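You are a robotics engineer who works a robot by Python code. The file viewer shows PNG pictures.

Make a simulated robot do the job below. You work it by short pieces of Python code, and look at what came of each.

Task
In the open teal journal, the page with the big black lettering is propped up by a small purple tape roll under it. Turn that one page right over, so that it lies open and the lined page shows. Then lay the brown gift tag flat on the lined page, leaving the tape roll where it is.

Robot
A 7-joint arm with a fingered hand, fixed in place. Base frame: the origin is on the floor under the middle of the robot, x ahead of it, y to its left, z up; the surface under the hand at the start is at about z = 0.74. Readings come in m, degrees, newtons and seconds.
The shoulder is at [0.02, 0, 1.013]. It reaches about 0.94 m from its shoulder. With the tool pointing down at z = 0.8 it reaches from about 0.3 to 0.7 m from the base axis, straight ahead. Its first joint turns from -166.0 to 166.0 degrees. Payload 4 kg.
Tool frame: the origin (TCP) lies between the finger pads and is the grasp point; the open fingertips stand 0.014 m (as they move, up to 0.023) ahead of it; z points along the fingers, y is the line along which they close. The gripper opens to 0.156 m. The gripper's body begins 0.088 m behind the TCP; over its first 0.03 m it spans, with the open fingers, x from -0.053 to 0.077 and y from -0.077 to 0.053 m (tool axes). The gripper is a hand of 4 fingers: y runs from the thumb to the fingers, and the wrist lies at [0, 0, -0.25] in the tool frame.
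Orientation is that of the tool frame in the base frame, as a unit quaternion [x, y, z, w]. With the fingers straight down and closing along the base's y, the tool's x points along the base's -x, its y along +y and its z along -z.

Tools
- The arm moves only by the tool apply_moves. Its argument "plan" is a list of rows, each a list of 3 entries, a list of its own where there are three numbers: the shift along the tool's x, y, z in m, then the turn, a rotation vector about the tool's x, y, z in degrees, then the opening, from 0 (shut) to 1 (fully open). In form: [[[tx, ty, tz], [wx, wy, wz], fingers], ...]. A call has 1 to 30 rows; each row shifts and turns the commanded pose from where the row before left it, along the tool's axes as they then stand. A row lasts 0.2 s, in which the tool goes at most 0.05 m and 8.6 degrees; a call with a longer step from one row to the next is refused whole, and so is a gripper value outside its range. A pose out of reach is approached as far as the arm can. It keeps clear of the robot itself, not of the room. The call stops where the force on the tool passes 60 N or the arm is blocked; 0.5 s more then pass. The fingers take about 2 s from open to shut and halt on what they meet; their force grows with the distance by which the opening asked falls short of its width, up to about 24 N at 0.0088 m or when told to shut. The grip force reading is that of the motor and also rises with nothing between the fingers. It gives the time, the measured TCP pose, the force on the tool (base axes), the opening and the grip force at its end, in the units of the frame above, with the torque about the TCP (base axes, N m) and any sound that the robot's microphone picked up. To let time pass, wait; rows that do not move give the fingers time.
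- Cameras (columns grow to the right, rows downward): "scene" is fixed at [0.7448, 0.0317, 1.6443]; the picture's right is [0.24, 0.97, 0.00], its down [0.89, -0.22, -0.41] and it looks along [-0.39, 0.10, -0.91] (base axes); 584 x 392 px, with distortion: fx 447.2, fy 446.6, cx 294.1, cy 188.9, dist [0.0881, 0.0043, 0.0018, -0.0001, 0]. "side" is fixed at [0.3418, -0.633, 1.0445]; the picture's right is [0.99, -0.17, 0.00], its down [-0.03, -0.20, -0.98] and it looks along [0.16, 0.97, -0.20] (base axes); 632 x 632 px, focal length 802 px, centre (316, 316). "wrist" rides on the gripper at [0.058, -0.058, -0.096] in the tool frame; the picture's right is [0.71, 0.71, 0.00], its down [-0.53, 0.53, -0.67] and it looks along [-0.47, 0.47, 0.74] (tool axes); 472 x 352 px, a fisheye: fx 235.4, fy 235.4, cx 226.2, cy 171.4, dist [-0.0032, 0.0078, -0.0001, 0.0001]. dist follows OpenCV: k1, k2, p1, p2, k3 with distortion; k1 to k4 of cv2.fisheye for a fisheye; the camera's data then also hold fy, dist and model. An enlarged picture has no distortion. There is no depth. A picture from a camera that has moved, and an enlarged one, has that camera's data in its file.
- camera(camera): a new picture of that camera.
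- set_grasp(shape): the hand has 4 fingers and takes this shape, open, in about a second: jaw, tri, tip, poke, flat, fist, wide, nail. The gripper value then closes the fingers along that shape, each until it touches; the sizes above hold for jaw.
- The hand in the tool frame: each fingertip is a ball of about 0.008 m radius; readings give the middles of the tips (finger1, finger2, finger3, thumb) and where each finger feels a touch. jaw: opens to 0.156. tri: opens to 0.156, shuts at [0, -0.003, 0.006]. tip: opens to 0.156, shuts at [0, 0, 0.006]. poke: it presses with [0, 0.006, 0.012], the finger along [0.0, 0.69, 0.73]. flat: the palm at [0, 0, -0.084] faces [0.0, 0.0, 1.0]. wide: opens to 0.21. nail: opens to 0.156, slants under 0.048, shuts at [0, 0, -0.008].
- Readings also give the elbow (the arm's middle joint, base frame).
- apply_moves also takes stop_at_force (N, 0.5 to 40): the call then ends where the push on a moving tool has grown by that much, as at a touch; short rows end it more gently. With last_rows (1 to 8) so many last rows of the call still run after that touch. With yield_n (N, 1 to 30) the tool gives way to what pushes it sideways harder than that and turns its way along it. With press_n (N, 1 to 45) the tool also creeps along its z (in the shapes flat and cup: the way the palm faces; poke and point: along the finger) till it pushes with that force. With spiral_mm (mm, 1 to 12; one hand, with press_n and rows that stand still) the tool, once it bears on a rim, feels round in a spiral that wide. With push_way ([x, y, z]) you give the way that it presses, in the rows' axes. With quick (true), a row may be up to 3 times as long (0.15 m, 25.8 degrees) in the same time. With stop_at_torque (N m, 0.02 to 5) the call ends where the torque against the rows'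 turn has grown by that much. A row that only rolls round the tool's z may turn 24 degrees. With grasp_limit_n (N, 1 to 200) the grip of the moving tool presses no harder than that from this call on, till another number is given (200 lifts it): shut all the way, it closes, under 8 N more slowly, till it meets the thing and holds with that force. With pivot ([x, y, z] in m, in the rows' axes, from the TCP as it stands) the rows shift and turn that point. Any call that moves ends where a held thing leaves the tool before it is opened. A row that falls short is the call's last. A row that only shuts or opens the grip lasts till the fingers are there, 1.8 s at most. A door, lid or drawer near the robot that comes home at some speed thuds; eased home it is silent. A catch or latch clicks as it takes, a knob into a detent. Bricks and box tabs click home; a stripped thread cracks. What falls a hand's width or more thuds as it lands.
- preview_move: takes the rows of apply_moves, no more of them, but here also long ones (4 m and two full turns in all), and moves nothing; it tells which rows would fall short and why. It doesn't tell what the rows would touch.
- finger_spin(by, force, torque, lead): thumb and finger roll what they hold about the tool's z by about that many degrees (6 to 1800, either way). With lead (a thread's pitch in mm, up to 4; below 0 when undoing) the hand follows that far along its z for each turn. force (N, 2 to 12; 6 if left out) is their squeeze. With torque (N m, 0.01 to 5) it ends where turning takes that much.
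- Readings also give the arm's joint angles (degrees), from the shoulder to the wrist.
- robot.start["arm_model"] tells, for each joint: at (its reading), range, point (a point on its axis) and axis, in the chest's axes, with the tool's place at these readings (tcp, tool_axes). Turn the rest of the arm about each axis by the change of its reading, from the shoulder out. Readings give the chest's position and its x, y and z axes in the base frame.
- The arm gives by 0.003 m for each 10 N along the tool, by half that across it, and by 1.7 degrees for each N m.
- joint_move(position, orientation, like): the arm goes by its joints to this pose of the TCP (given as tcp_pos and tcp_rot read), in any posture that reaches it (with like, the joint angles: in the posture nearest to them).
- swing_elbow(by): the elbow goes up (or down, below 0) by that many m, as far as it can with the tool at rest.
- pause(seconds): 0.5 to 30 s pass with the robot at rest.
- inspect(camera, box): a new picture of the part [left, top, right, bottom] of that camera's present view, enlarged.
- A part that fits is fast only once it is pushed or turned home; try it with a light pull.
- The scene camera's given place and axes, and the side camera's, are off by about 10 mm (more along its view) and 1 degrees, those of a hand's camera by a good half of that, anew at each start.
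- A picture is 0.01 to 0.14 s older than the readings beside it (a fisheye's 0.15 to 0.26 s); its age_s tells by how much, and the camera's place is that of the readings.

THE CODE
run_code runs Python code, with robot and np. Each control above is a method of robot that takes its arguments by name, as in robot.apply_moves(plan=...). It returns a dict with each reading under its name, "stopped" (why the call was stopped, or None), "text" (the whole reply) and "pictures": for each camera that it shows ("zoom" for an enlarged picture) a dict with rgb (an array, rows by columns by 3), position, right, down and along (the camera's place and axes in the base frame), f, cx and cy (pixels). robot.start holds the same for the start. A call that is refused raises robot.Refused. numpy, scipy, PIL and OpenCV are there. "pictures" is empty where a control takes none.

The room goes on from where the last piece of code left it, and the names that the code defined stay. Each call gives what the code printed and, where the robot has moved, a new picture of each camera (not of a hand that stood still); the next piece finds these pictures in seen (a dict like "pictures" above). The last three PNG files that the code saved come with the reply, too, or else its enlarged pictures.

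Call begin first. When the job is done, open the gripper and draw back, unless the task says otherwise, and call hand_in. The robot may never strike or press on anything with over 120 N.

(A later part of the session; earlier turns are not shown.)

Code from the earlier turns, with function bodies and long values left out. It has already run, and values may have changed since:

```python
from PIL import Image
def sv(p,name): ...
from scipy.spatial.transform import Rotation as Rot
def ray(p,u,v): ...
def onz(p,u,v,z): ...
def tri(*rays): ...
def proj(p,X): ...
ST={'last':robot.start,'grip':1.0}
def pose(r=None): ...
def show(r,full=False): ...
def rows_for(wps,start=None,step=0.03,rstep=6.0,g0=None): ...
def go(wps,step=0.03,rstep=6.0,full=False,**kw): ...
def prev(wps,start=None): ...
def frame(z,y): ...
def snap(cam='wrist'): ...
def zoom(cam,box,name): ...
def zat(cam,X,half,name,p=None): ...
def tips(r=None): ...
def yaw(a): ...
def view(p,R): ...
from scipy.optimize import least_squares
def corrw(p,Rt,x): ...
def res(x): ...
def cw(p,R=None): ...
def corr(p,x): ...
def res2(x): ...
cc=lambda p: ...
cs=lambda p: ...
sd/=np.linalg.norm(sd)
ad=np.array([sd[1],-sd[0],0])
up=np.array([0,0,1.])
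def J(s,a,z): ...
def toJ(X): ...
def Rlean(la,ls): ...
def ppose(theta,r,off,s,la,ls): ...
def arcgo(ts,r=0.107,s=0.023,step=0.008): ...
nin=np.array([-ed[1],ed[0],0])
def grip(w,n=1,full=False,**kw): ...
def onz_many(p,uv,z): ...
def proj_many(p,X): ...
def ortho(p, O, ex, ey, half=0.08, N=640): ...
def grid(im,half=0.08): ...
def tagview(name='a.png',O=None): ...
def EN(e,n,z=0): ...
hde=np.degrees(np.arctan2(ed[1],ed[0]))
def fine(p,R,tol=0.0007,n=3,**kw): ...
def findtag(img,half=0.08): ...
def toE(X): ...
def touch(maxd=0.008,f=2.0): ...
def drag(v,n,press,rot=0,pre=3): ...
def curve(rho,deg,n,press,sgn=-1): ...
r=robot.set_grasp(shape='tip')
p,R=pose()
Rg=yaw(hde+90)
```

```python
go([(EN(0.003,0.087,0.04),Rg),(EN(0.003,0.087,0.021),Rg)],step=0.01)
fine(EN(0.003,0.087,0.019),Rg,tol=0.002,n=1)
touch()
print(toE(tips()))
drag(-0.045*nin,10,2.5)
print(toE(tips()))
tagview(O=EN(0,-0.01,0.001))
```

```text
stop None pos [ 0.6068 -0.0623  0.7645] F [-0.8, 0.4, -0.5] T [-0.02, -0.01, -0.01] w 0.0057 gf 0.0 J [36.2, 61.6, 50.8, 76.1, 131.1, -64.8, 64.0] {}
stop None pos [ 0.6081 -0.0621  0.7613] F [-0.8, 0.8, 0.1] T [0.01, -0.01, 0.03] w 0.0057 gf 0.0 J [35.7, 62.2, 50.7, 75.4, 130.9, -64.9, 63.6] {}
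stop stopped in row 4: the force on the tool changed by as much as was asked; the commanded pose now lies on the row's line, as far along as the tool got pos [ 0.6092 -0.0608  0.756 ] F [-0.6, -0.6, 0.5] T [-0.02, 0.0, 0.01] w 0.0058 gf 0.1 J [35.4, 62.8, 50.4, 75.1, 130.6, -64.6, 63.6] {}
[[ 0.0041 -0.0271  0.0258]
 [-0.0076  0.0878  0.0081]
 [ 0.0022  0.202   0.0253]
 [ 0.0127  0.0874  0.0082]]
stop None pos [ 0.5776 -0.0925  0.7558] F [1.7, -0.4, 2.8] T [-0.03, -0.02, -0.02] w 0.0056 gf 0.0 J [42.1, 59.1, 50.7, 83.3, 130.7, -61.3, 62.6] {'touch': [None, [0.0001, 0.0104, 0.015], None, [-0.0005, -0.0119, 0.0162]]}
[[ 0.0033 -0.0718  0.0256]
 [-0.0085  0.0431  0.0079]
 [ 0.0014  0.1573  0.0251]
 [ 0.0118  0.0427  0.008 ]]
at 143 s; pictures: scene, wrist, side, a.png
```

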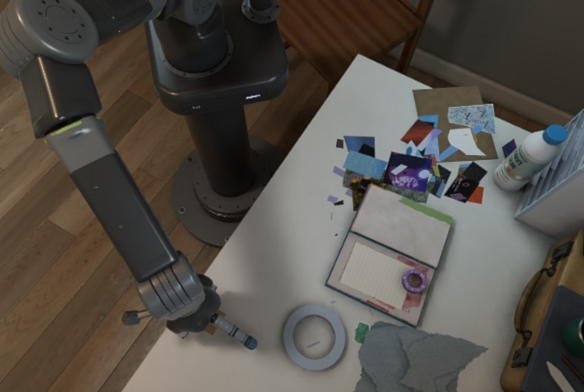

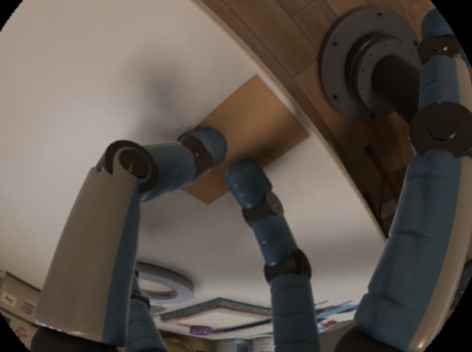

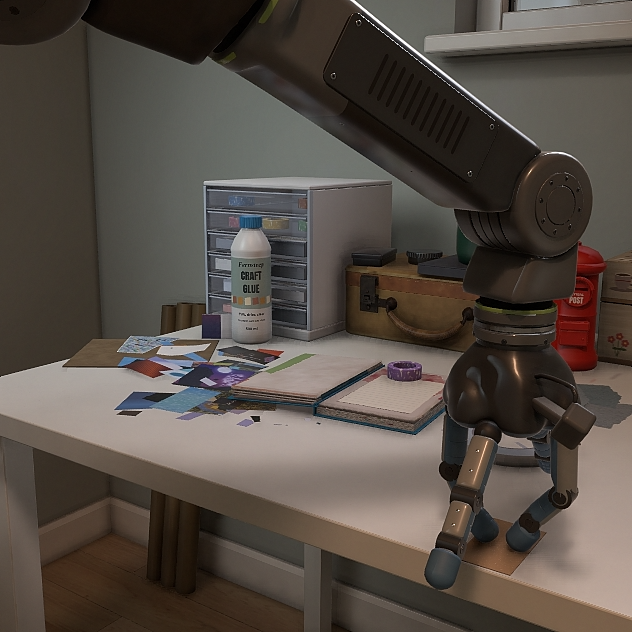

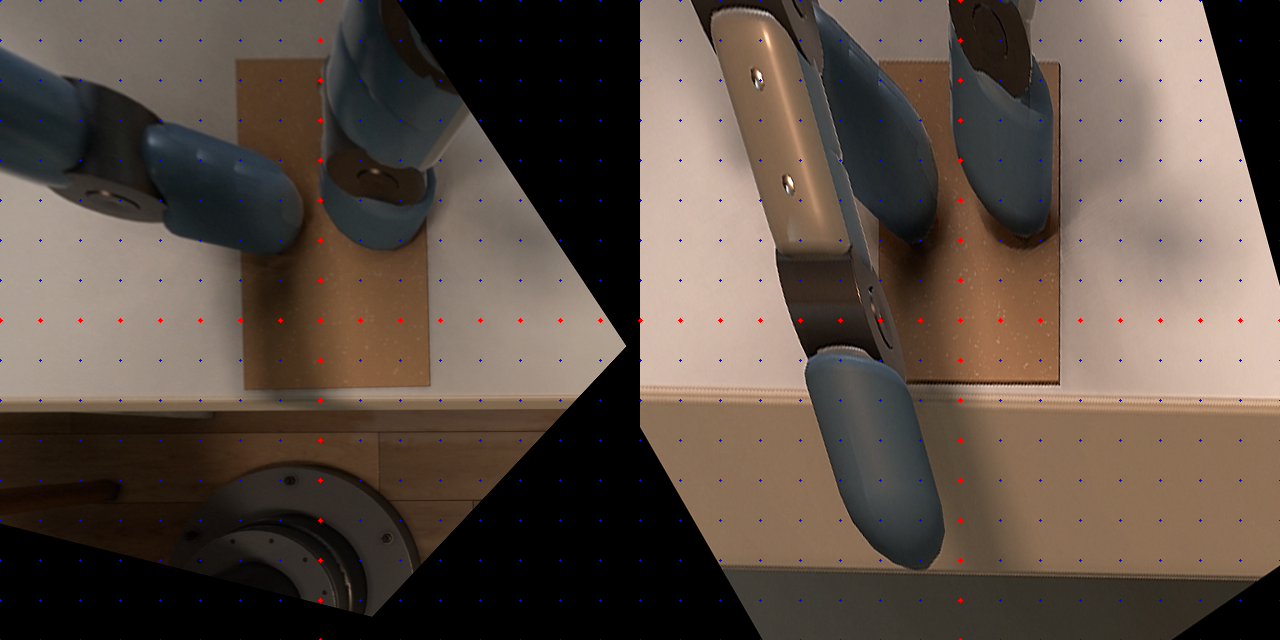

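```python
p,R=pose()
go([(p+[0,0,0.008],R)],step=0.01)
go([(EN(0.003,0.067,0.022),Rg)],step=0.01)
fine(EN(0.003,0.067,0.019),Rg,tol=0.002,n=1)
touch()
print(toE(tips()))
drag(-0.031*nin,6,2.0)
print(toE(tips()))
tagview(O=EN(0,-0.03,0.001))
```

```text
stop None pos [ 0.5789 -0.0936  0.7628] F [0.1, -0.7, -0.1] T [0.02, 0.02, 0.0] w 0.0048 gf 0.0 J [42.4, 58.5, 51.1, 83.3, 131.1, -61.9, 62.3] {}
stop None pos [ 0.5948 -0.0758  0.7628] F [-0.4, 0.3, 0.1] T [0.03, 0.01, 0.0] w 0.0046 gf 0.1 J [38.7, 60.2, 50.7, 79.4, 131.2, -63.4, 63.6] {}
stop None pos [ 0.5948 -0.0773  0.7621] F [0.6, -1.0, 0.0] T [0.0, -0.01, -0.02] w 0.0046 gf 0.1 J [38.5, 60.4, 50.6, 79.1, 131.2, -63.3, 63.6] {}
stop stopped in row 4: the force on the tool changed by as much as was asked; the commanded pose now lies on the row's line, as far along as the tool got pos [ 0.5948 -0.0735  0.7577] F [0.1, -0.6, 0.0] T [0.05, 0.02, -0.01] w 0.0053 gf 0.1 J [38.2, 60.9, 50.3, 79.1, 130.9, -62.9, 63.8] {}
[[ 0.0013 -0.0462  0.0276]
 [-0.0098  0.0676  0.0104]
 [ 0.0019  0.1829  0.0269]
 [ 0.011   0.0682  0.0099]]
stop None pos [ 0.575  -0.0971  0.7557] F [0.1, -0.1, 1.2] T [-0.02, 0.01, 0.0] w 0.0051 gf 0.0 J [42.8, 58.5, 50.5, 84.3, 131.0, -60.8, 62.7] {'touch': [None, [-0.002, 0.0101, 0.0156], None, [0.0, -0.0127, 0.0152]]}
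[[ 0.0033 -0.077   0.0253]
 [-0.0077  0.0369  0.0084]
 [ 0.0039  0.1521  0.0252]
 [ 0.0151  0.0381  0.007 ]]
at 149 s; pictures: scene, wrist, side, a.png
```

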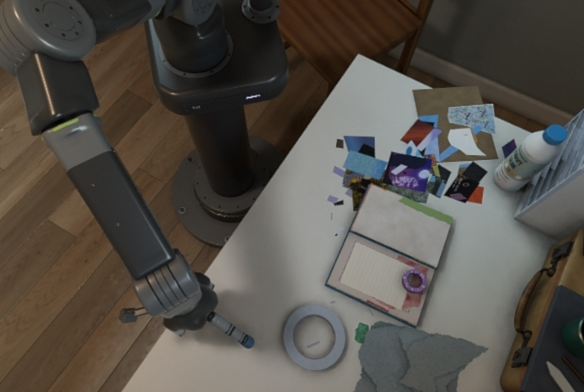

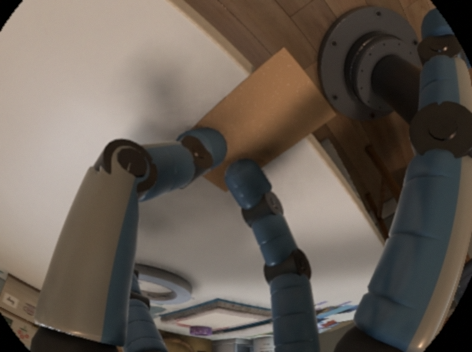

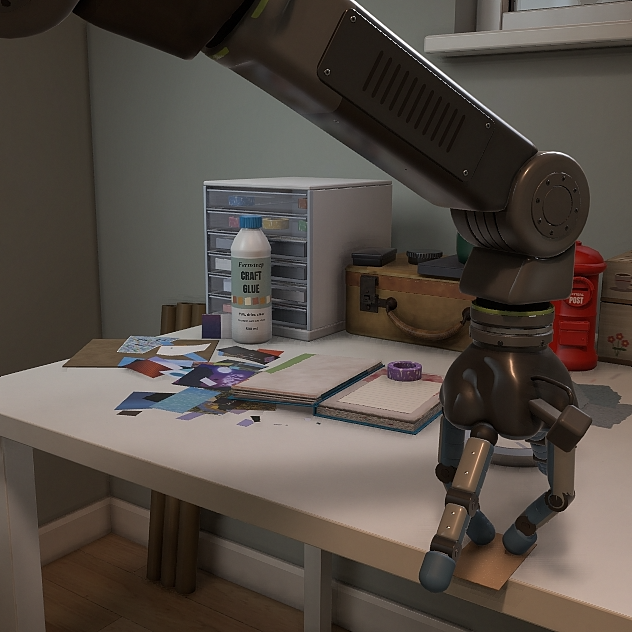

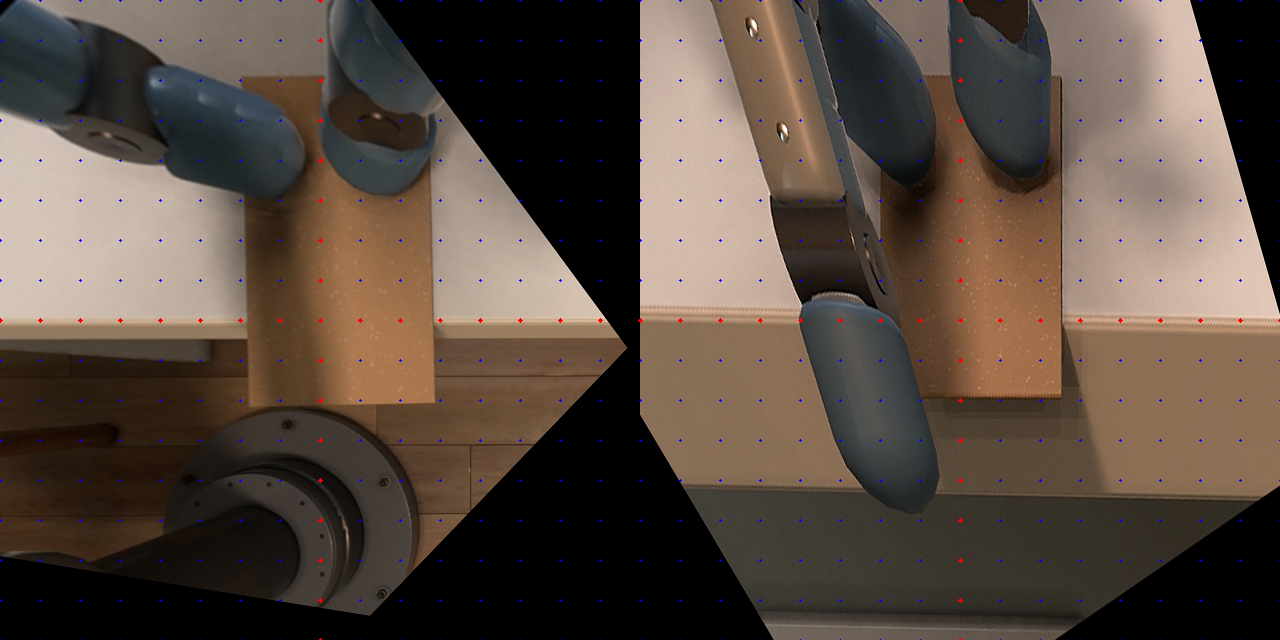

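```python
drag(-0.009*nin,2,2.0,pre=1)
p,R=pose()
go([(p+[0,0,0.008],R),(p+[0,0,0.06],R)],step=0.01)
ST['last']=robot.pause(seconds=0.5)
tagview(O=EN(0,-0.03,0.001))
def Rp(h,pitch):
    h=np.array(h,float); a=np.radians(pitch)
    return frame(h*np.cos(a)-up*np.sin(a), -up*np.cos(a)-h*np.sin(a))
for pit in (0,10,20):
    print('pitch',pit)
    prev([(EN(0.003,0.0,0.14),Rg),(EN(0.003,0.0,0.14),yaw(hde+180)),(EN(0.003,-0.03,0.12),Rp(nin,45)),(EN(0.003,-0.08,0.02),Rp(nin,pit)),(EN(0.003,-0.02,0.0),Rp(nin,pit)),(EN(0.003,-0.02,0.1),Rp(nin,pit)),(J(0.03,0.06,0.1),Rp(sd,45)),(J(0.03,0.06,0.03),Rp(sd,45))])
```

```text
stop None pos [ 0.5681 -0.1029  0.7555] F [0.3, -0.7, 2.0] T [0.01, -0.03, 0.01] w 0.0059 gf 0.0 J [44.1, 57.9, 50.6, 85.8, 131.0, -60.2, 62.5] {'touch': [None, [-0.0011, 0.0101, 0.0148], None, [0.0, -0.0119, 0.0152]]}
stop None pos [ 0.5681 -0.104   0.8166] F [0.2, 0.7, 0.0] T [0.02, -0.01, 0.02] w 0.0064 gf 0.1 J [46.0, 52.7, 54.1, 85.2, 134.8, -65.5, 60.5] {}
pitch 0
every row is in reach
fingertips at the last pose, as now bent (base frame): [[0.636, 0.144, 0.796], [0.549, 0.217, 0.776], [0.456, 0.285, 0.796], [0.558, 0.23, 0.792]]
pitch 10
every row is in reach
fingertips at the last pose, as now bent (base frame): [[0.636, 0.144, 0.796], [0.549, 0.217, 0.776], [0.456, 0.285, 0.796], [0.558, 0.23, 0.792]]
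pitch 20
every row is in reach
fingertips at the last pose, as now bent (base frame): [[0.636, 0.143, 0.796], [0.549, 0.217, 0.776], [0.456, 0.285, 0.796], [0.558, 0.23, 0.792]]
at 153 s; pictures: scene, wrist, side, a.png
```

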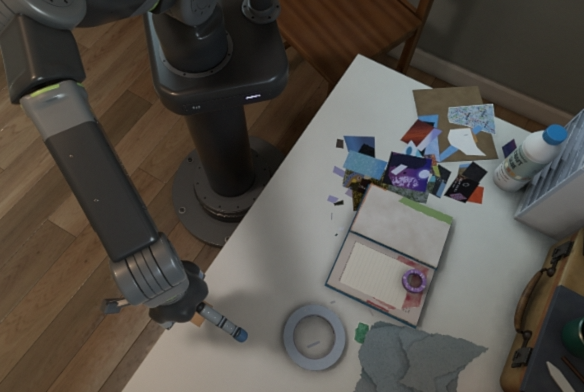

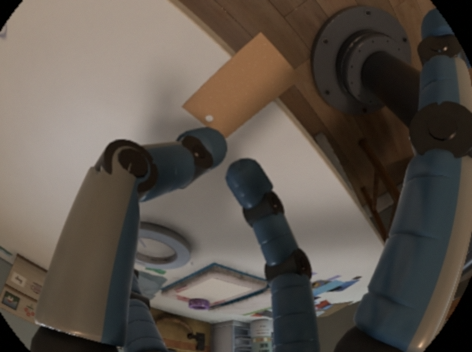

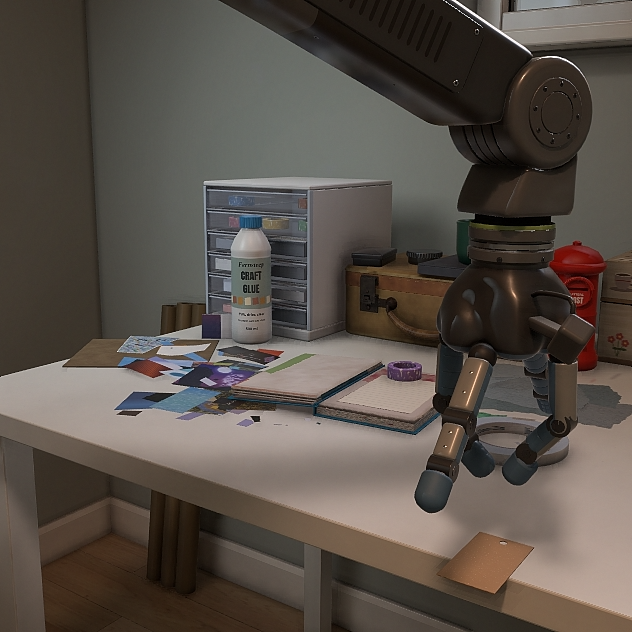

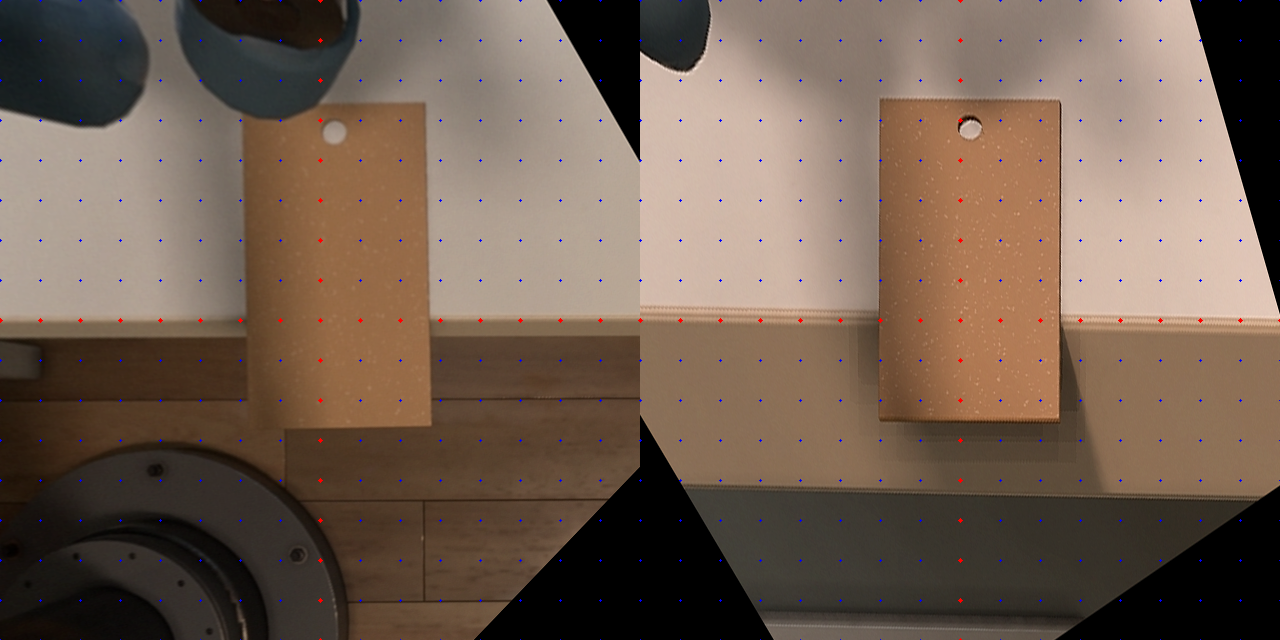

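```python
go([(EN(0.003,0.0,0.14),Rg),(EN(0.003,0.0,0.14),yaw(hde+180))])
go([(EN(0.003,-0.03,0.12),Rp(nin,45))]); print(ST['last']['elbow'])
go([(EN(0.003,-0.07,0.08),Rp(nin,15))]); print(ST['last']['elbow'])
grip(0.03,2)
```

```text
stop None pos [ 0.5483 -0.1232  0.8796] F [0.0, 0.4, -0.9] T [-0.01, 0.02, -0.01] w 0.0064 gf 0.1 J [57.7, 56.3, 73.0, 86.3, 125.5, -78.0, -26.8] {}
stop None pos [ 0.5278 -0.1457  0.8628] F [-0.5, 0.6, -0.7] T [0.01, 0.01, 0.0] w 0.0064 gf 0.1 J [92.4, 78.6, 86.3, 106.8, 130.9, -47.6, -46.4] {}
[0.046, -0.321, 1.0759]
stop None pos [ 0.5002 -0.1707  0.8223] F [-0.2, -0.4, -0.1] T [0.02, -0.02, 0.0] w 0.0064 gf 0.1 J [106.6, 110.1, 84.8, 104.5, 139.1, -49.1, -76.2] {}
[-0.03, -0.3044, 0.899]
stop None pos [ 0.5003 -0.1706  0.8223] F [0.7, 0.0, 0.3] T [-0.02, -0.05, -0.01] w 0.0302 gf 0.1 J [106.5, 110.0, 84.8, 104.5, 139.0, -49.1, -76.1] {}
[[0.1144, -0.0003, -0.0113], [-0.0005, 0.0234, 0.0063], [-0.1147, -0.0002, -0.011], [-0.0002, -0.0224, 0.0058]] None
at 162 s; pictures: scene, wrist, side
```

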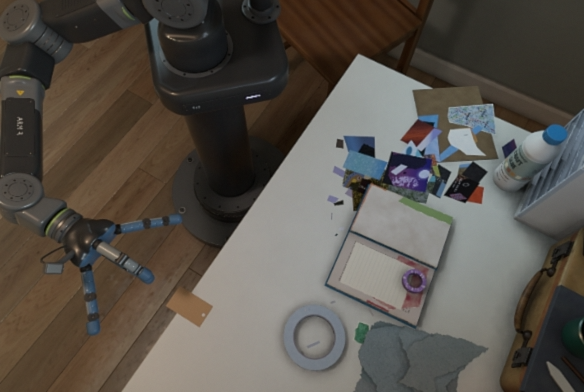

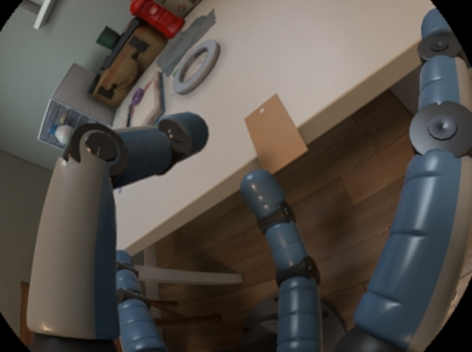

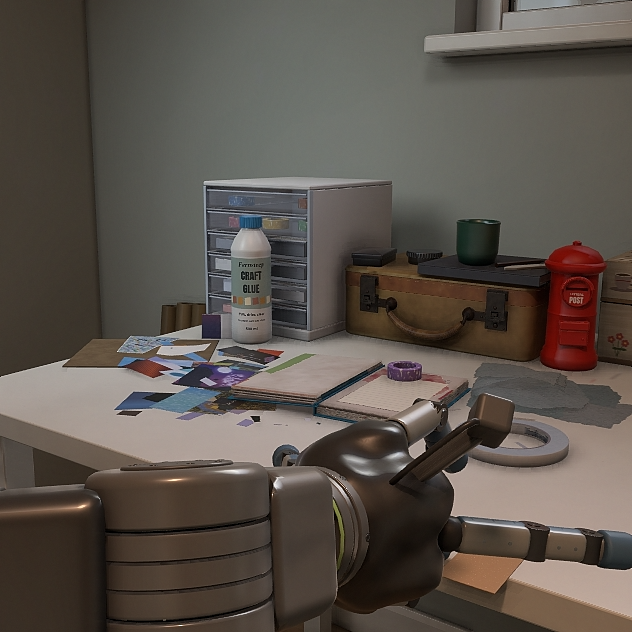

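```python
r=robot.swing_elbow(by=0.08); show(r); print(r['elbow'])
R10=Rp(nin,10)
PIN=np.array([0,0,0.006])
def pin(X,R): return (np.array(X)-R.apply(PIN),R)
go([pin(EN(0.0037,-0.06,0.0005),R10)],step=0.02); print(ST['last']['elbow'])
fine(*pin(EN(0.0037,-0.045,0.0005),R10),tol=0.001,n=2)
ST['last']=robot.pause(seconds=0.5)
print(toE(tips()))
tagview(O=EN(0,-0.03,0.001))
```

```text
stop None pos [ 0.5005 -0.1707  0.8223] F [-0.1, -0.1, 0.3] T [0.0, 0.03, -0.05] w 0.0302 gf 0.0 J [103.7, 94.8, 74.9, 104.5, 163.5, -42.3, -93.3] {}
[-0.0201, -0.3249, 0.9763]
stop None pos [ 0.5036 -0.173   0.7426] F [0.3, 0.8, -0.7] T [-0.02, 0.04, -0.01] w 0.0302 gf 0.1 J [103.8, 112.1, 73.9, 94.7, 154.5, -48.4, -98.8] {}
[-0.0181, -0.2964, 0.8786]
stop None pos [ 0.5136 -0.1641  0.7433] F [-0.5, 0.2, 0.5] T [-0.03, -0.01, -0.03] w 0.0302 gf 0.2 J [102.2, 112.0, 74.1, 95.1, 153.9, -46.4, -98.1] {}
stop None pos [ 0.5139 -0.1605  0.7424] F [-0.4, 0.5, -0.5] T [-0.02, 0.0, 0.01] w 0.0302 gf 0.0 J [102.1, 112.1, 74.0, 95.3, 154.1, -46.2, -97.6] {}
[[ 0.1174 -0.0616  0.0023]
 [ 0.0024 -0.0483 -0.0233]
 [-0.1117 -0.0611  0.0036]
 [ 0.003  -0.0409  0.0219]]
at 166 s; pictures: scene, wrist, side, a.png
```

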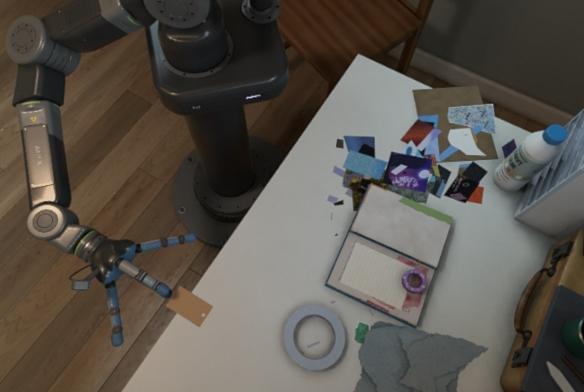

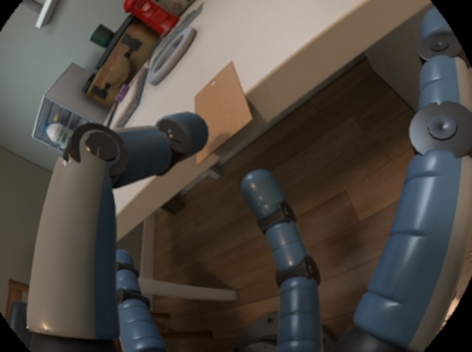

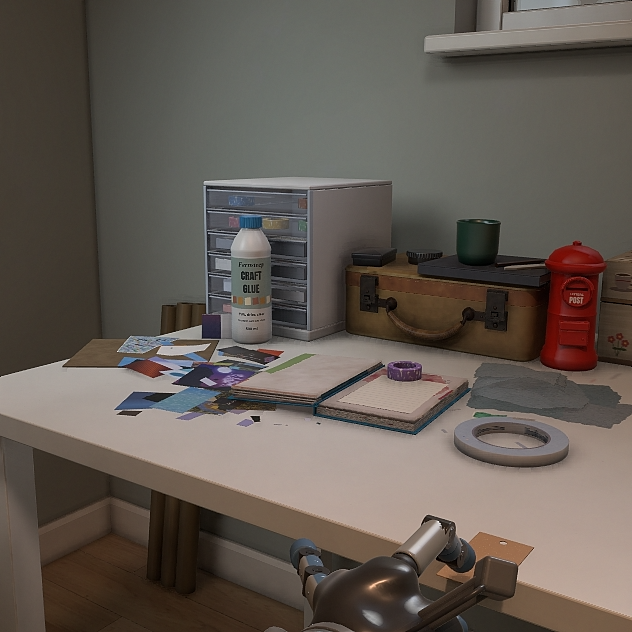

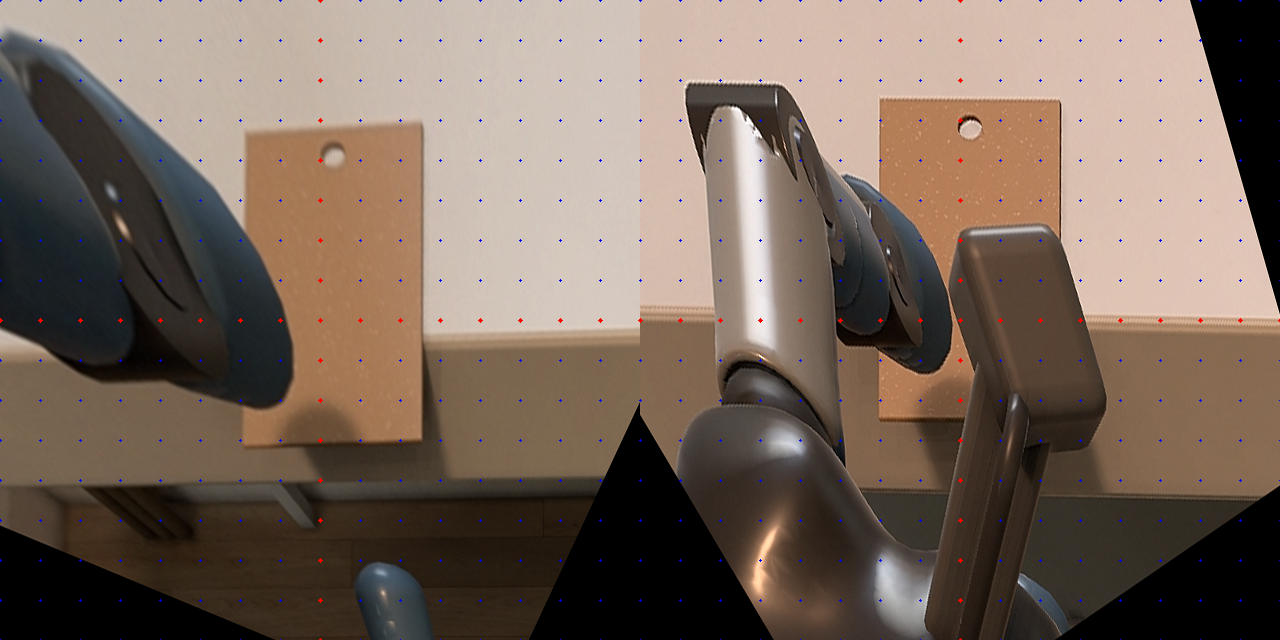

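```python
go([pin(EN(0.0037,-0.0135,0.001),R10)],step=0.005,stop_at_force=4)
fine(*pin(EN(0.0037,-0.0135,0.001),R10),tol=0.001,n=2)
grip(0.014,2)
print(toE(tips()))
zz=zoom('wrist',[150,70,330,230],'a.png')
zz=zat('scene',pose()[0],45,'b.png')
```

```text
stop None pos [ 0.5379 -0.1374  0.7421] F [0.6, 0.3, -0.6] T [0.0, 0.0, 0.02] w 0.0302 gf 0.0 J [98.4, 113.2, 74.8, 95.1, 153.3, -43.0, -96.9] {}
stop None pos [ 0.5347 -0.1389  0.7441] F [0.1, -0.4, 0.3] T [0.03, 0.01, 0.01] w 0.0302 gf 0.1 J [98.8, 112.7, 74.6, 95.7, 153.0, -42.7, -96.7] {}
stop None pos [ 0.5354 -0.137   0.7436] F [-0.2, -0.6, 0.4] T [0.0, -0.01, -0.04] w 0.0302 gf 0.2 J [98.7, 112.7, 74.6, 95.8, 153.0, -42.6, -96.6] {}
stop None pos [ 0.5354 -0.1367  0.7436] F [-0.3, 0.3, -0.5] T [0.0, 0.0, 0.01] w 0.0134 gf 0.1 J [98.7, 112.7, 74.6, 95.8, 153.0, -42.5, -96.6] {}
[[0.1144, -0.0003, -0.0113], [-0.0003, 0.0146, 0.0062], [-0.1143, -0.0004, -0.0116], [0.0001, -0.0154, 0.0052]] None
[[ 0.1166 -0.0295  0.0049]
 [ 0.002  -0.015  -0.0135]
 [-0.1121 -0.03    0.0038]
 [ 0.0022 -0.0107  0.0162]]
at 171 s; pictures: scene, wrist, side, a.png, b.png
```

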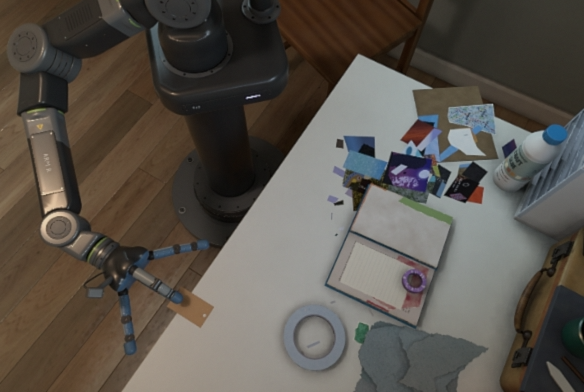

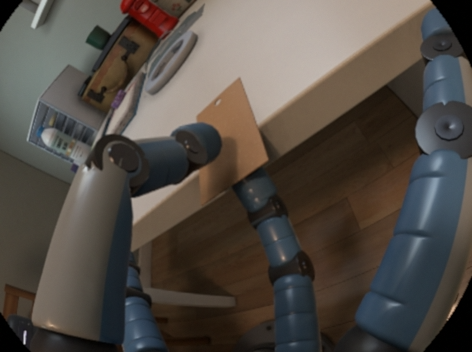

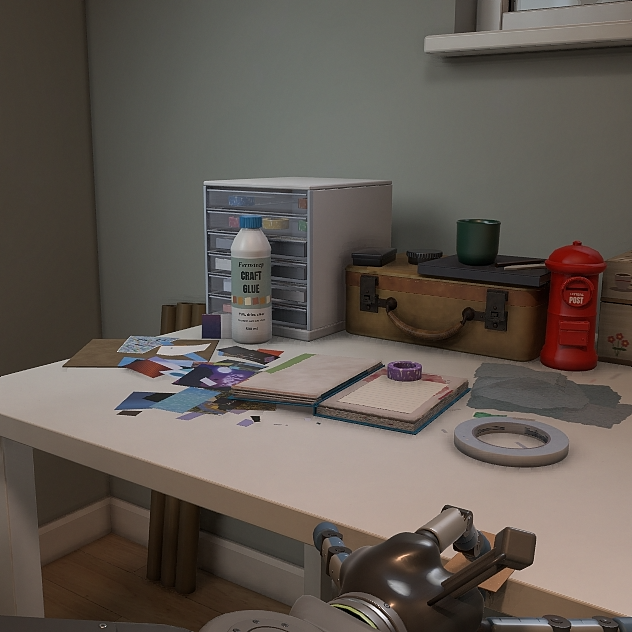

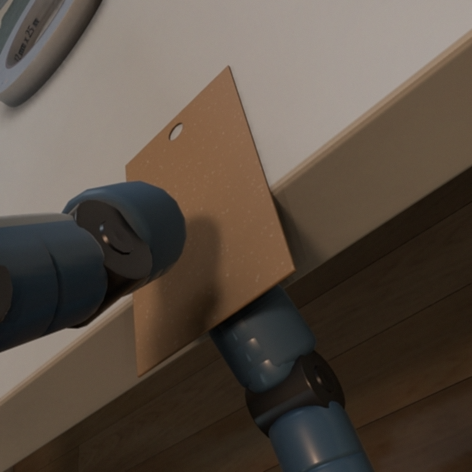

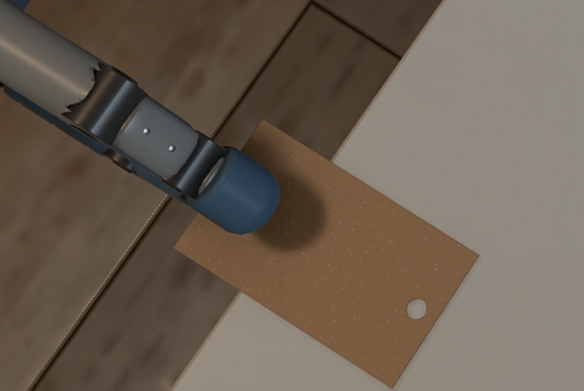

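```python
grip(0.0,3,full=True,grasp_limit_n=6)
r=robot.pause(seconds=0.8); show(r,True)
print(toE(tips()))
zz=zoom('wrist',[150,70,330,230],'a.png')
zz=zat('scene',pose()[0],45,'b.png')
```

```text
clock: 172.9
tcp_pos: [0.5354, -0.1367, 0.7436]
tcp_rot: [0.712, -0.284, 0.241, -0.595]
wrist_force: [0.0, 0.7, 0.9]
mean force: [0.3, 0.2, 0.06]
ft_torque: [0.04, -0.01, 0.01]
width: 0.0
grip_force: 6.3
shape: tip
fingertips: [[0.1024, 0.0005, -0.0013], [0.0008, 0.0057, 0.0061], [-0.1008, -0.0007, -0.0004], [-0.0003, -0.0062, 0.0059]]
touch: [-, [-0.0007, -0.0003, 0.0044], -, [0.0004, 0.0, 0.0064]]
joint angles: [98.7, 112.8, 74.6, 95.8, 153.0, -42.5, -96.6]
elbow: [0.009, -0.3002, 0.8766]
joints allow a turn about the tool's z of: [270.0, -80.0]
chest position: [0.0012, 0.001, 1.0132]
chest axes: [[1.0, 0.0, 0.0], [0.0, 1.0, 0.0], [0.0, 0.0, 1.0]]
[[0.1024, 0.0005, -0.0013], [0.0008, 0.0057, 0.0061], [-0.1008, -0.0007, -0.0004], [-0.0003, -0.0062, 0.0059]] [None, [-0.0007, -0.0003, 0.0044], None, [0.0004, 0.0, 0.0064]]
clock: 173.7
tcp_pos: [0.5354, -0.1367, 0.7436]
tcp_rot: [0.712, -0.284, 0.241, -0.595]
wrist_force: [-0.4, -0.3, 0.7]
mean force: [-0.01, -0.13, 0.2]
ft_torque: [0.02, -0.02, 0.0]
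width: 0.0
grip_force: 5.7
shape: tip
fingertips: [[0.0974, 0.0003, 0.0021], [0.0008, 0.0057, 0.0061], [-0.0897, -0.0006, 0.0057], [-0.0003, -0.0062, 0.0059]]
touch: [-, [-0.0004, 0.0001, 0.0053], -, [0.0, -0.0004, 0.0065]]
joint angles: [98.7, 112.8, 74.6, 95.8, 153.0, -42.5, -96.6]
elbow: [0.009, -0.3002, 0.8766]
chest position: [0.0012, 0.001, 1.0132]
chest axes: [[1.0, 0.0, 0.0], [0.0, 1.0, 0.0], [0.0, 0.0, 1.0]]
[[ 0.0996 -0.0164  0.0018]
 [ 0.003  -0.0135 -0.0047]
 [-0.0875 -0.0129  0.0011]
 [ 0.0019 -0.0116  0.0071]]
at 174 s; pictures: scene, wrist, side, a.png, b.png
```

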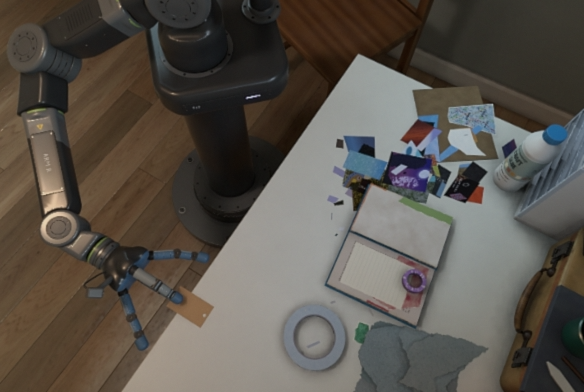

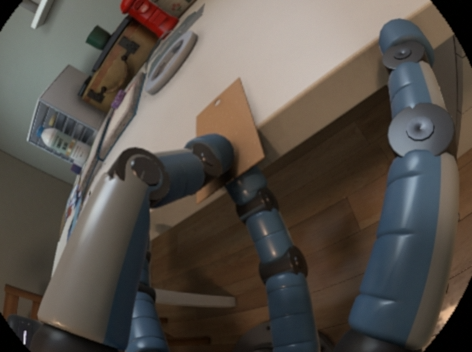

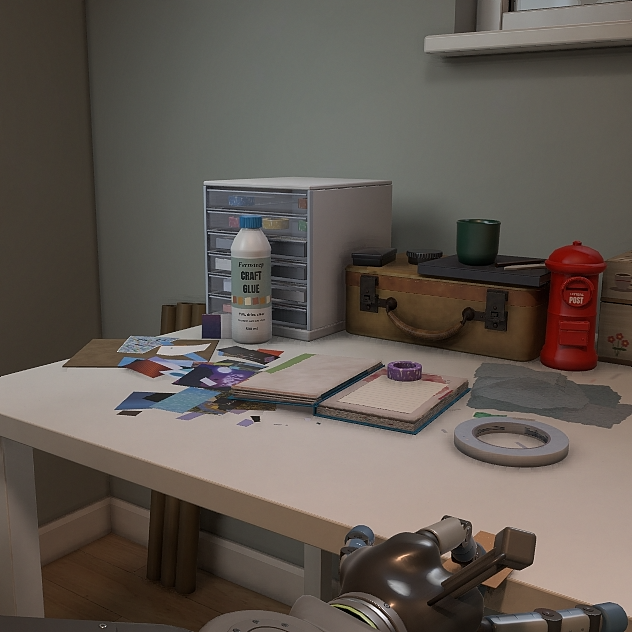

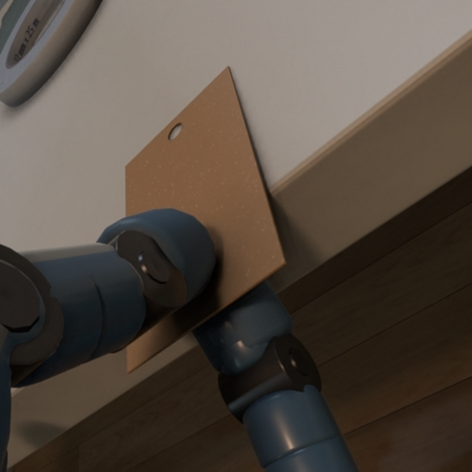

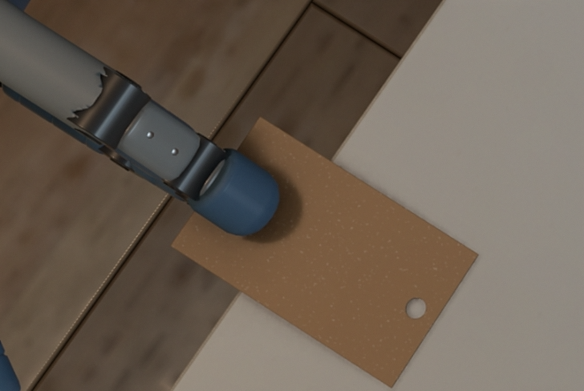

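```python
p,R=pose()
go([(p+[0,0,0.012],R)],step=0.003)
print(ST['last']['fingertips'])
zz=zoom('wrist',[150,70,330,230],'a.png')
go([(p+[0,0,0.045],R)],step=0.006)
print(ST['last']['fingertips'])
zz=zoom('wrist',[150,70,330,230],'b.png')
zz=zat('side',pose()[0]+0.03*nin,90,'c.png')
```

```text
stop None pos [ 0.5369 -0.1384  0.7569] F [-0.3, -0.2, 0.0] T [-0.02, 0.0, 0.0] w 0.0 gf 6.2 J [98.9, 111.9, 75.5, 96.8, 153.3, -42.5, -95.2] {'touch': [None, [-0.0004, -0.0011, 0.0059], None, [0.0004, 0.0006, 0.0062]]}
[[0.0939, -0.0007, 0.0028], [0.0008, 0.0057, 0.0061], [-0.0891, -0.0002, 0.0053], [-0.0003, -0.0062, 0.0059]]
stop None pos [ 0.533  -0.1344  0.7872] F [-0.1, 0.5, 0.1] T [0.02, 0.0, 0.01] w 0.0 gf 6.0 J [99.7, 108.0, 76.4, 100.8, 154.6, -40.7, -92.6] {'touch': [None, [-0.0004, -0.0003, 0.0061], None, [-0.0003, 0.0001, 0.0051]]}
[[0.0939, -0.0007, 0.0028], [0.0008, 0.0057, 0.0061], [-0.0891, -0.0002, 0.0053], [-0.0003, -0.0062, 0.0059]]
at 177 s; pictures: scene, wrist, side, a.png, b.png, c.png
```

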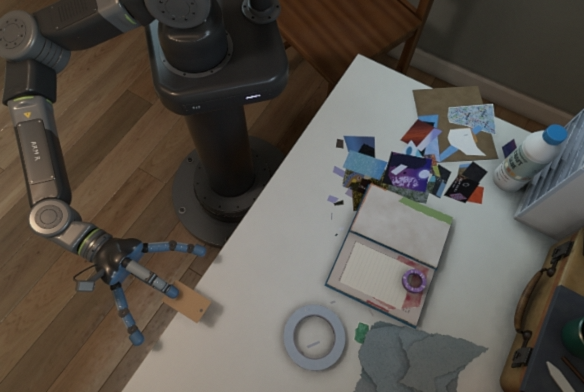

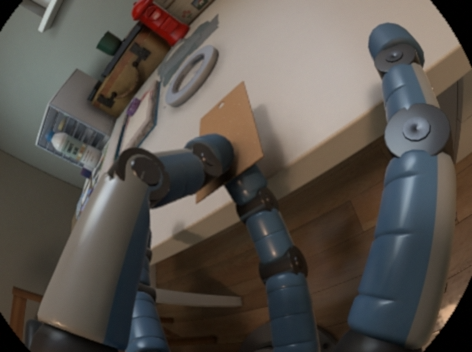

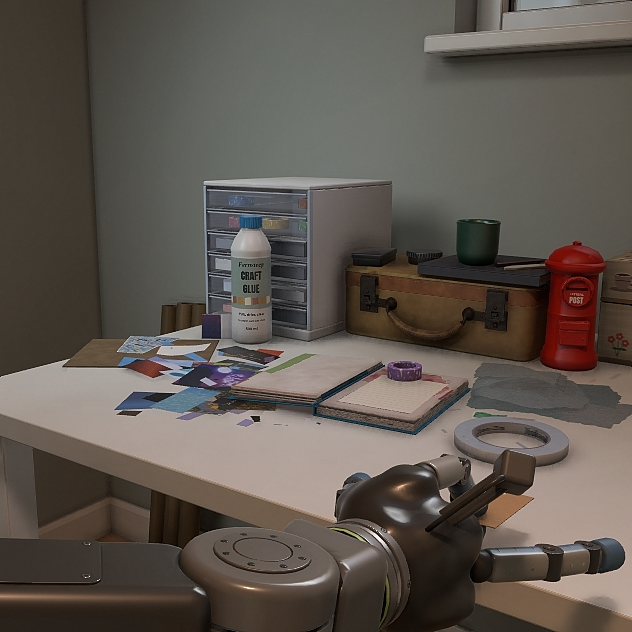

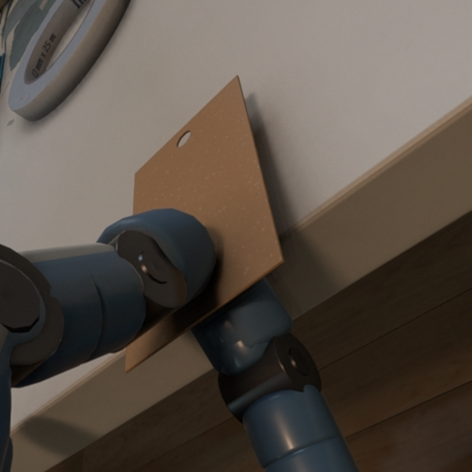

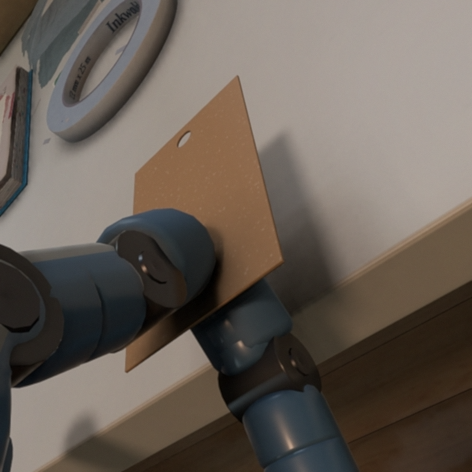

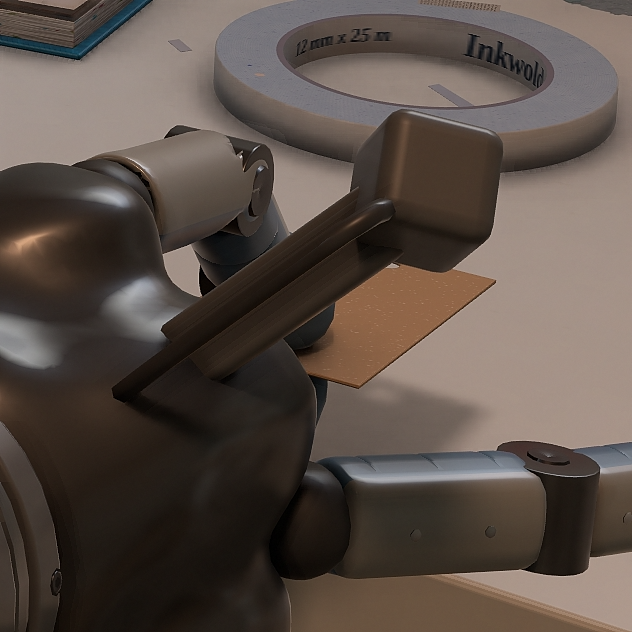

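```python
def tag_in_tool(zq,pts):
    p,R=pose(); q=cw(zq)
    M=np.array([[.02275,0,.04035],[.02275,0,-.04035],[-.02275,0,-.04035],[-.02275,0,.04035]])
    def f(x):
        X=p+R.apply(x[:3]+Rot.from_rotvec(x[3:]).apply(M)); return (proj_many(q,X)-np.array(pts)).ravel()
    s=least_squares(f,[0,0,0.033,0,0,0]); return s.x[:3],np.degrees(s.x[3:]),s.fun,s.x[:3]+Rot.from_rotvec(s.x[3:]).apply(M)
zq=zoom('wrist',[150,70,330,230],'b.png')
print(tag_in_tool(zq,[(238,75),(284,262),(126,373),(135,174)]))
zc=cc(zoom('scene',[315,220,445,335],'a.png'))
im=grid(ortho(zc,J(0.09,0.06,-0.003),ad,sd,half=0.1),half=0.1); Image.fromarray(im).save('a.png')
```

```text
(array([ 0.0013, -0.0043,  0.0299]), array([ 4.1742,  0.0637, -1.5393]), array([-0.1046,  0.0481,  0.0441, -0.0076, -0.0484,  0.0226,  0.1115,
       -0.0742]), array([[ 0.024 , -0.0078,  0.0701],
       [ 0.024 , -0.002 , -0.0104],
       [-0.0215, -0.0007, -0.0103],
       [-0.0215, -0.0066,  0.0702]]))
at 177 s; pictures: b.png, a.png
```

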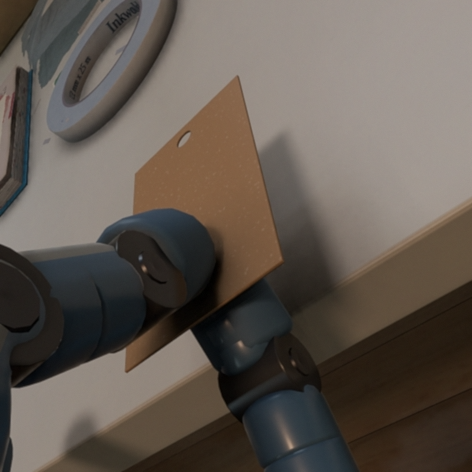

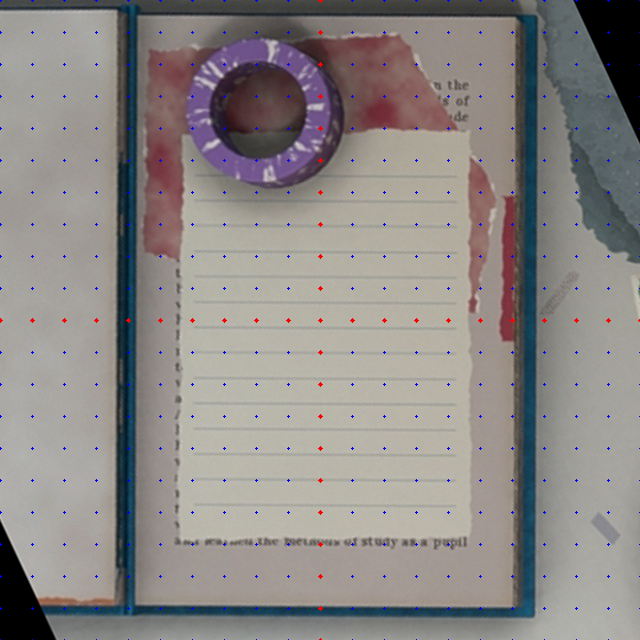

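```python
ZP=-0.003
RP=Rp(sd,32)
wp=[pin(EN(0.003,0.0,0.10),Rp(nin,20)),pin(EN(-0.03,0.08,0.12),Rp(nin,32)),pin(J(0.03,0.064,0.09),RP),pin(J(0.056,0.064,ZP+0.06),RP)]
prev(wp+[pin(J(0.056,0.064,ZP+0.027),RP),pin(J(0.0,0.064,ZP+0.027),RP)])
go(wp[:2],step=0.015,rstep=3); print(ST['last']['elbow'])
if not ST['last']['stopped']:
    go(wp[2:],step=0.015,rstep=3); print(ST['last']['elbow'])
ST['last']=robot.pause(seconds=0.5)
print(toJ(tips()))
zq=zoom('wrist',[150,70,330,230],'a.png')
zz=zoom('side',[300,270,500,470],'b.png')
```

```text
every row is in reach
fingertips at the last pose, as now bent (base frame): [[0.609, 0.131, 0.786], [0.535, 0.188, 0.779], [0.466, 0.245, 0.785], [0.539, 0.193, 0.789]]
stop None pos [ 0.5762 -0.0466  0.8676] F [-0.2, -0.4, -0.3] T [0.0, 0.02, 0.0] w 0.0 gf 6.2 J [84.1, 79.1, 81.3, 109.9, 139.5, -28.9, -50.3] {'touch': [None, [0.0003, 0.0003, 0.0066], None, [0.0008, -0.0004, 0.0062]]}
[0.0924, -0.3136, 1.0695]
stop None pos [0.5711 0.2315 0.817 ] F [0.2, -0.2, -0.8] T [0.0, -0.02, -0.01] w 0.0 gf 5.3 J [39.1, 55.6, 55.9, 116.4, 142.2, 10.8, -25.2] {'touch': [None, [0.0001, -0.0002, 0.0061], None, [0.0008, 0.0006, 0.0059]]}
[0.2558, -0.1572, 1.1803]
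[[ 0.0536  0.0535  0.0564  0.0596]
 [ 0.1612  0.0681 -0.0218  0.067 ]
 [ 0.0578  0.0501  0.055   0.0603]]
at 185 s; pictures: scene, wrist, side, a.png, b.png
```

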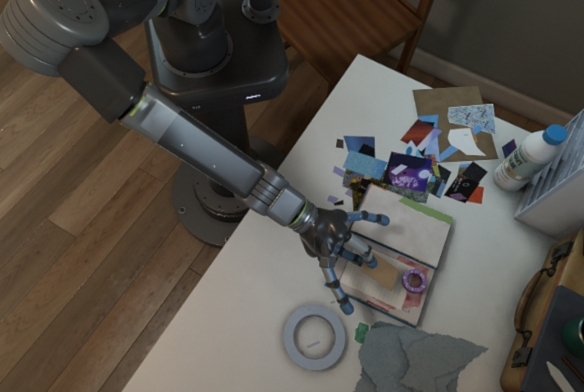

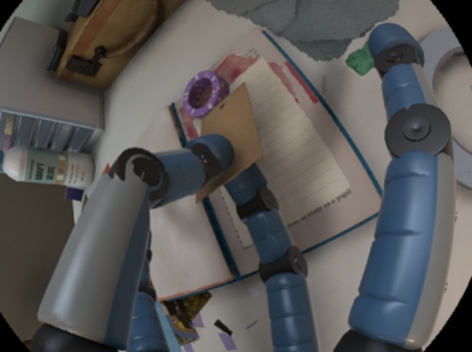

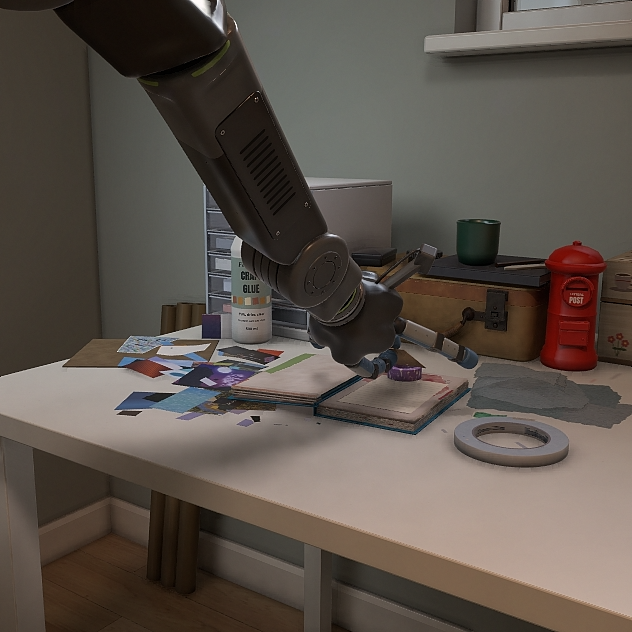

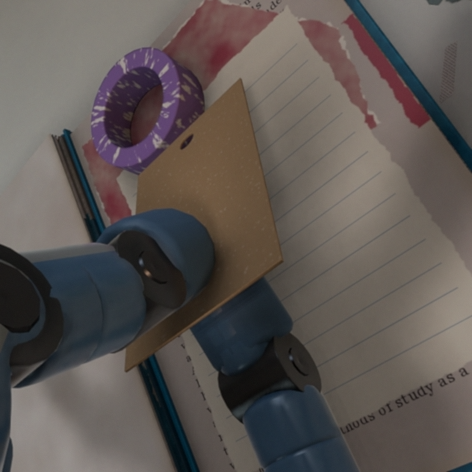

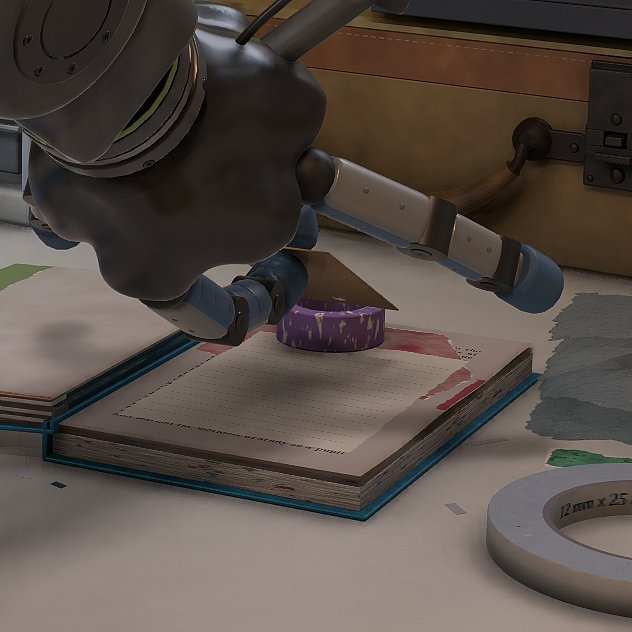

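```python
p,R=pose()
t=tag_in_tool(zq,[(242,78),(283,262),(125,373),(138,178)]); print(t[:3]); print(toJ(p+R.apply(t[3])))
go([pin(J(0.056,0.063,ZP+0.040),RP)],step=0.005)
go([pin(J(0.056,0.063,ZP+0.029),RP)],step=0.002,stop_at_force=2.5)
ST['last']=robot.pause(seconds=0.5); print(ST['last']['text'])
print(toJ(tips()))
zq=zoom('wrist',[150,70,330,230],'a.png')
zz=zoom('side',[330,320,470,440],'b.png')
```

```text
(array([ 0.0014, -0.0026,  0.0303]), array([ 3.0207,  0.0515, -1.588 ]), array([-0.5794,  0.6564,  0.1543, -0.2697, -0.1874,  0.48  ,  0.6589,
       -0.97  ]))
[[0.1137 0.0433 0.0429 0.1134]
 [0.092  0.0914 0.0459 0.0465]
 [0.0252 0.0646 0.0632 0.0238]]
stop None pos [0.5678 0.2339 0.7995] F [0.7, -0.5, 0.1] T [0.01, -0.01, -0.04] w 0.0 gf 6.0 J [38.0, 57.8, 54.1, 116.1, 140.8, 12.7, -25.7] {'touch': [None, [-0.0001, 0.0, 0.0066], None, [0.0001, -0.0002, 0.0056]]}
stop None pos [0.5657 0.234  0.7886] F [-0.5, 0.1, 0.5] T [0.02, 0.02, 0.04] w 0.0 gf 6.9 J [36.7, 58.0, 52.3, 115.9, 141.4, 13.6, -25.7] {'touch': [None, [-0.0003, -0.0007, 0.0053], None, [0.0005, -0.0007, 0.0062]]}
clock: 187.7
tcp_pos: [0.5658, 0.2339, 0.7884]
tcp_rot: [0.826, -0.29, 0.159, -0.456]
wrist_force: [-0.7, 0.2, 0.1]
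mean force: [-0.13, -0.04, 0.29]
ft_torque: [0.0, 0.03, 0.01]
width: 0.0
grip_force: 5.6
shape: tip
fingertips: [[0.0939, -0.0007, 0.0028], [0.0008, 0.0057, 0.0061], [-0.0891, -0.0002, 0.0053], [-0.0003, -0.0062, 0.0059]]
touch: [-, [0.0002, 0.0002, 0.0052], -, [0.0004, 0.0004, 0.0059]]
joint angles: [36.7, 58.0, 52.3, 115.9, 141.3, 13.6, -25.7]
elbow: [0.2707, -0.1498, 1.1674]
chest position: [0.0012, 0.001, 1.0132]
chest axes: [[1.0, 0.0, 0.0], [0.0, 1.0, 0.0], [0.0, 0.0, 1.0]]
[[ 0.0523  0.0522  0.0552  0.0584]
 [ 0.1553  0.0621 -0.0277  0.0611]
 [ 0.0283  0.0213  0.0269  0.0315]]
at 188 s; pictures: scene, wrist, side, a.png, b.png
```

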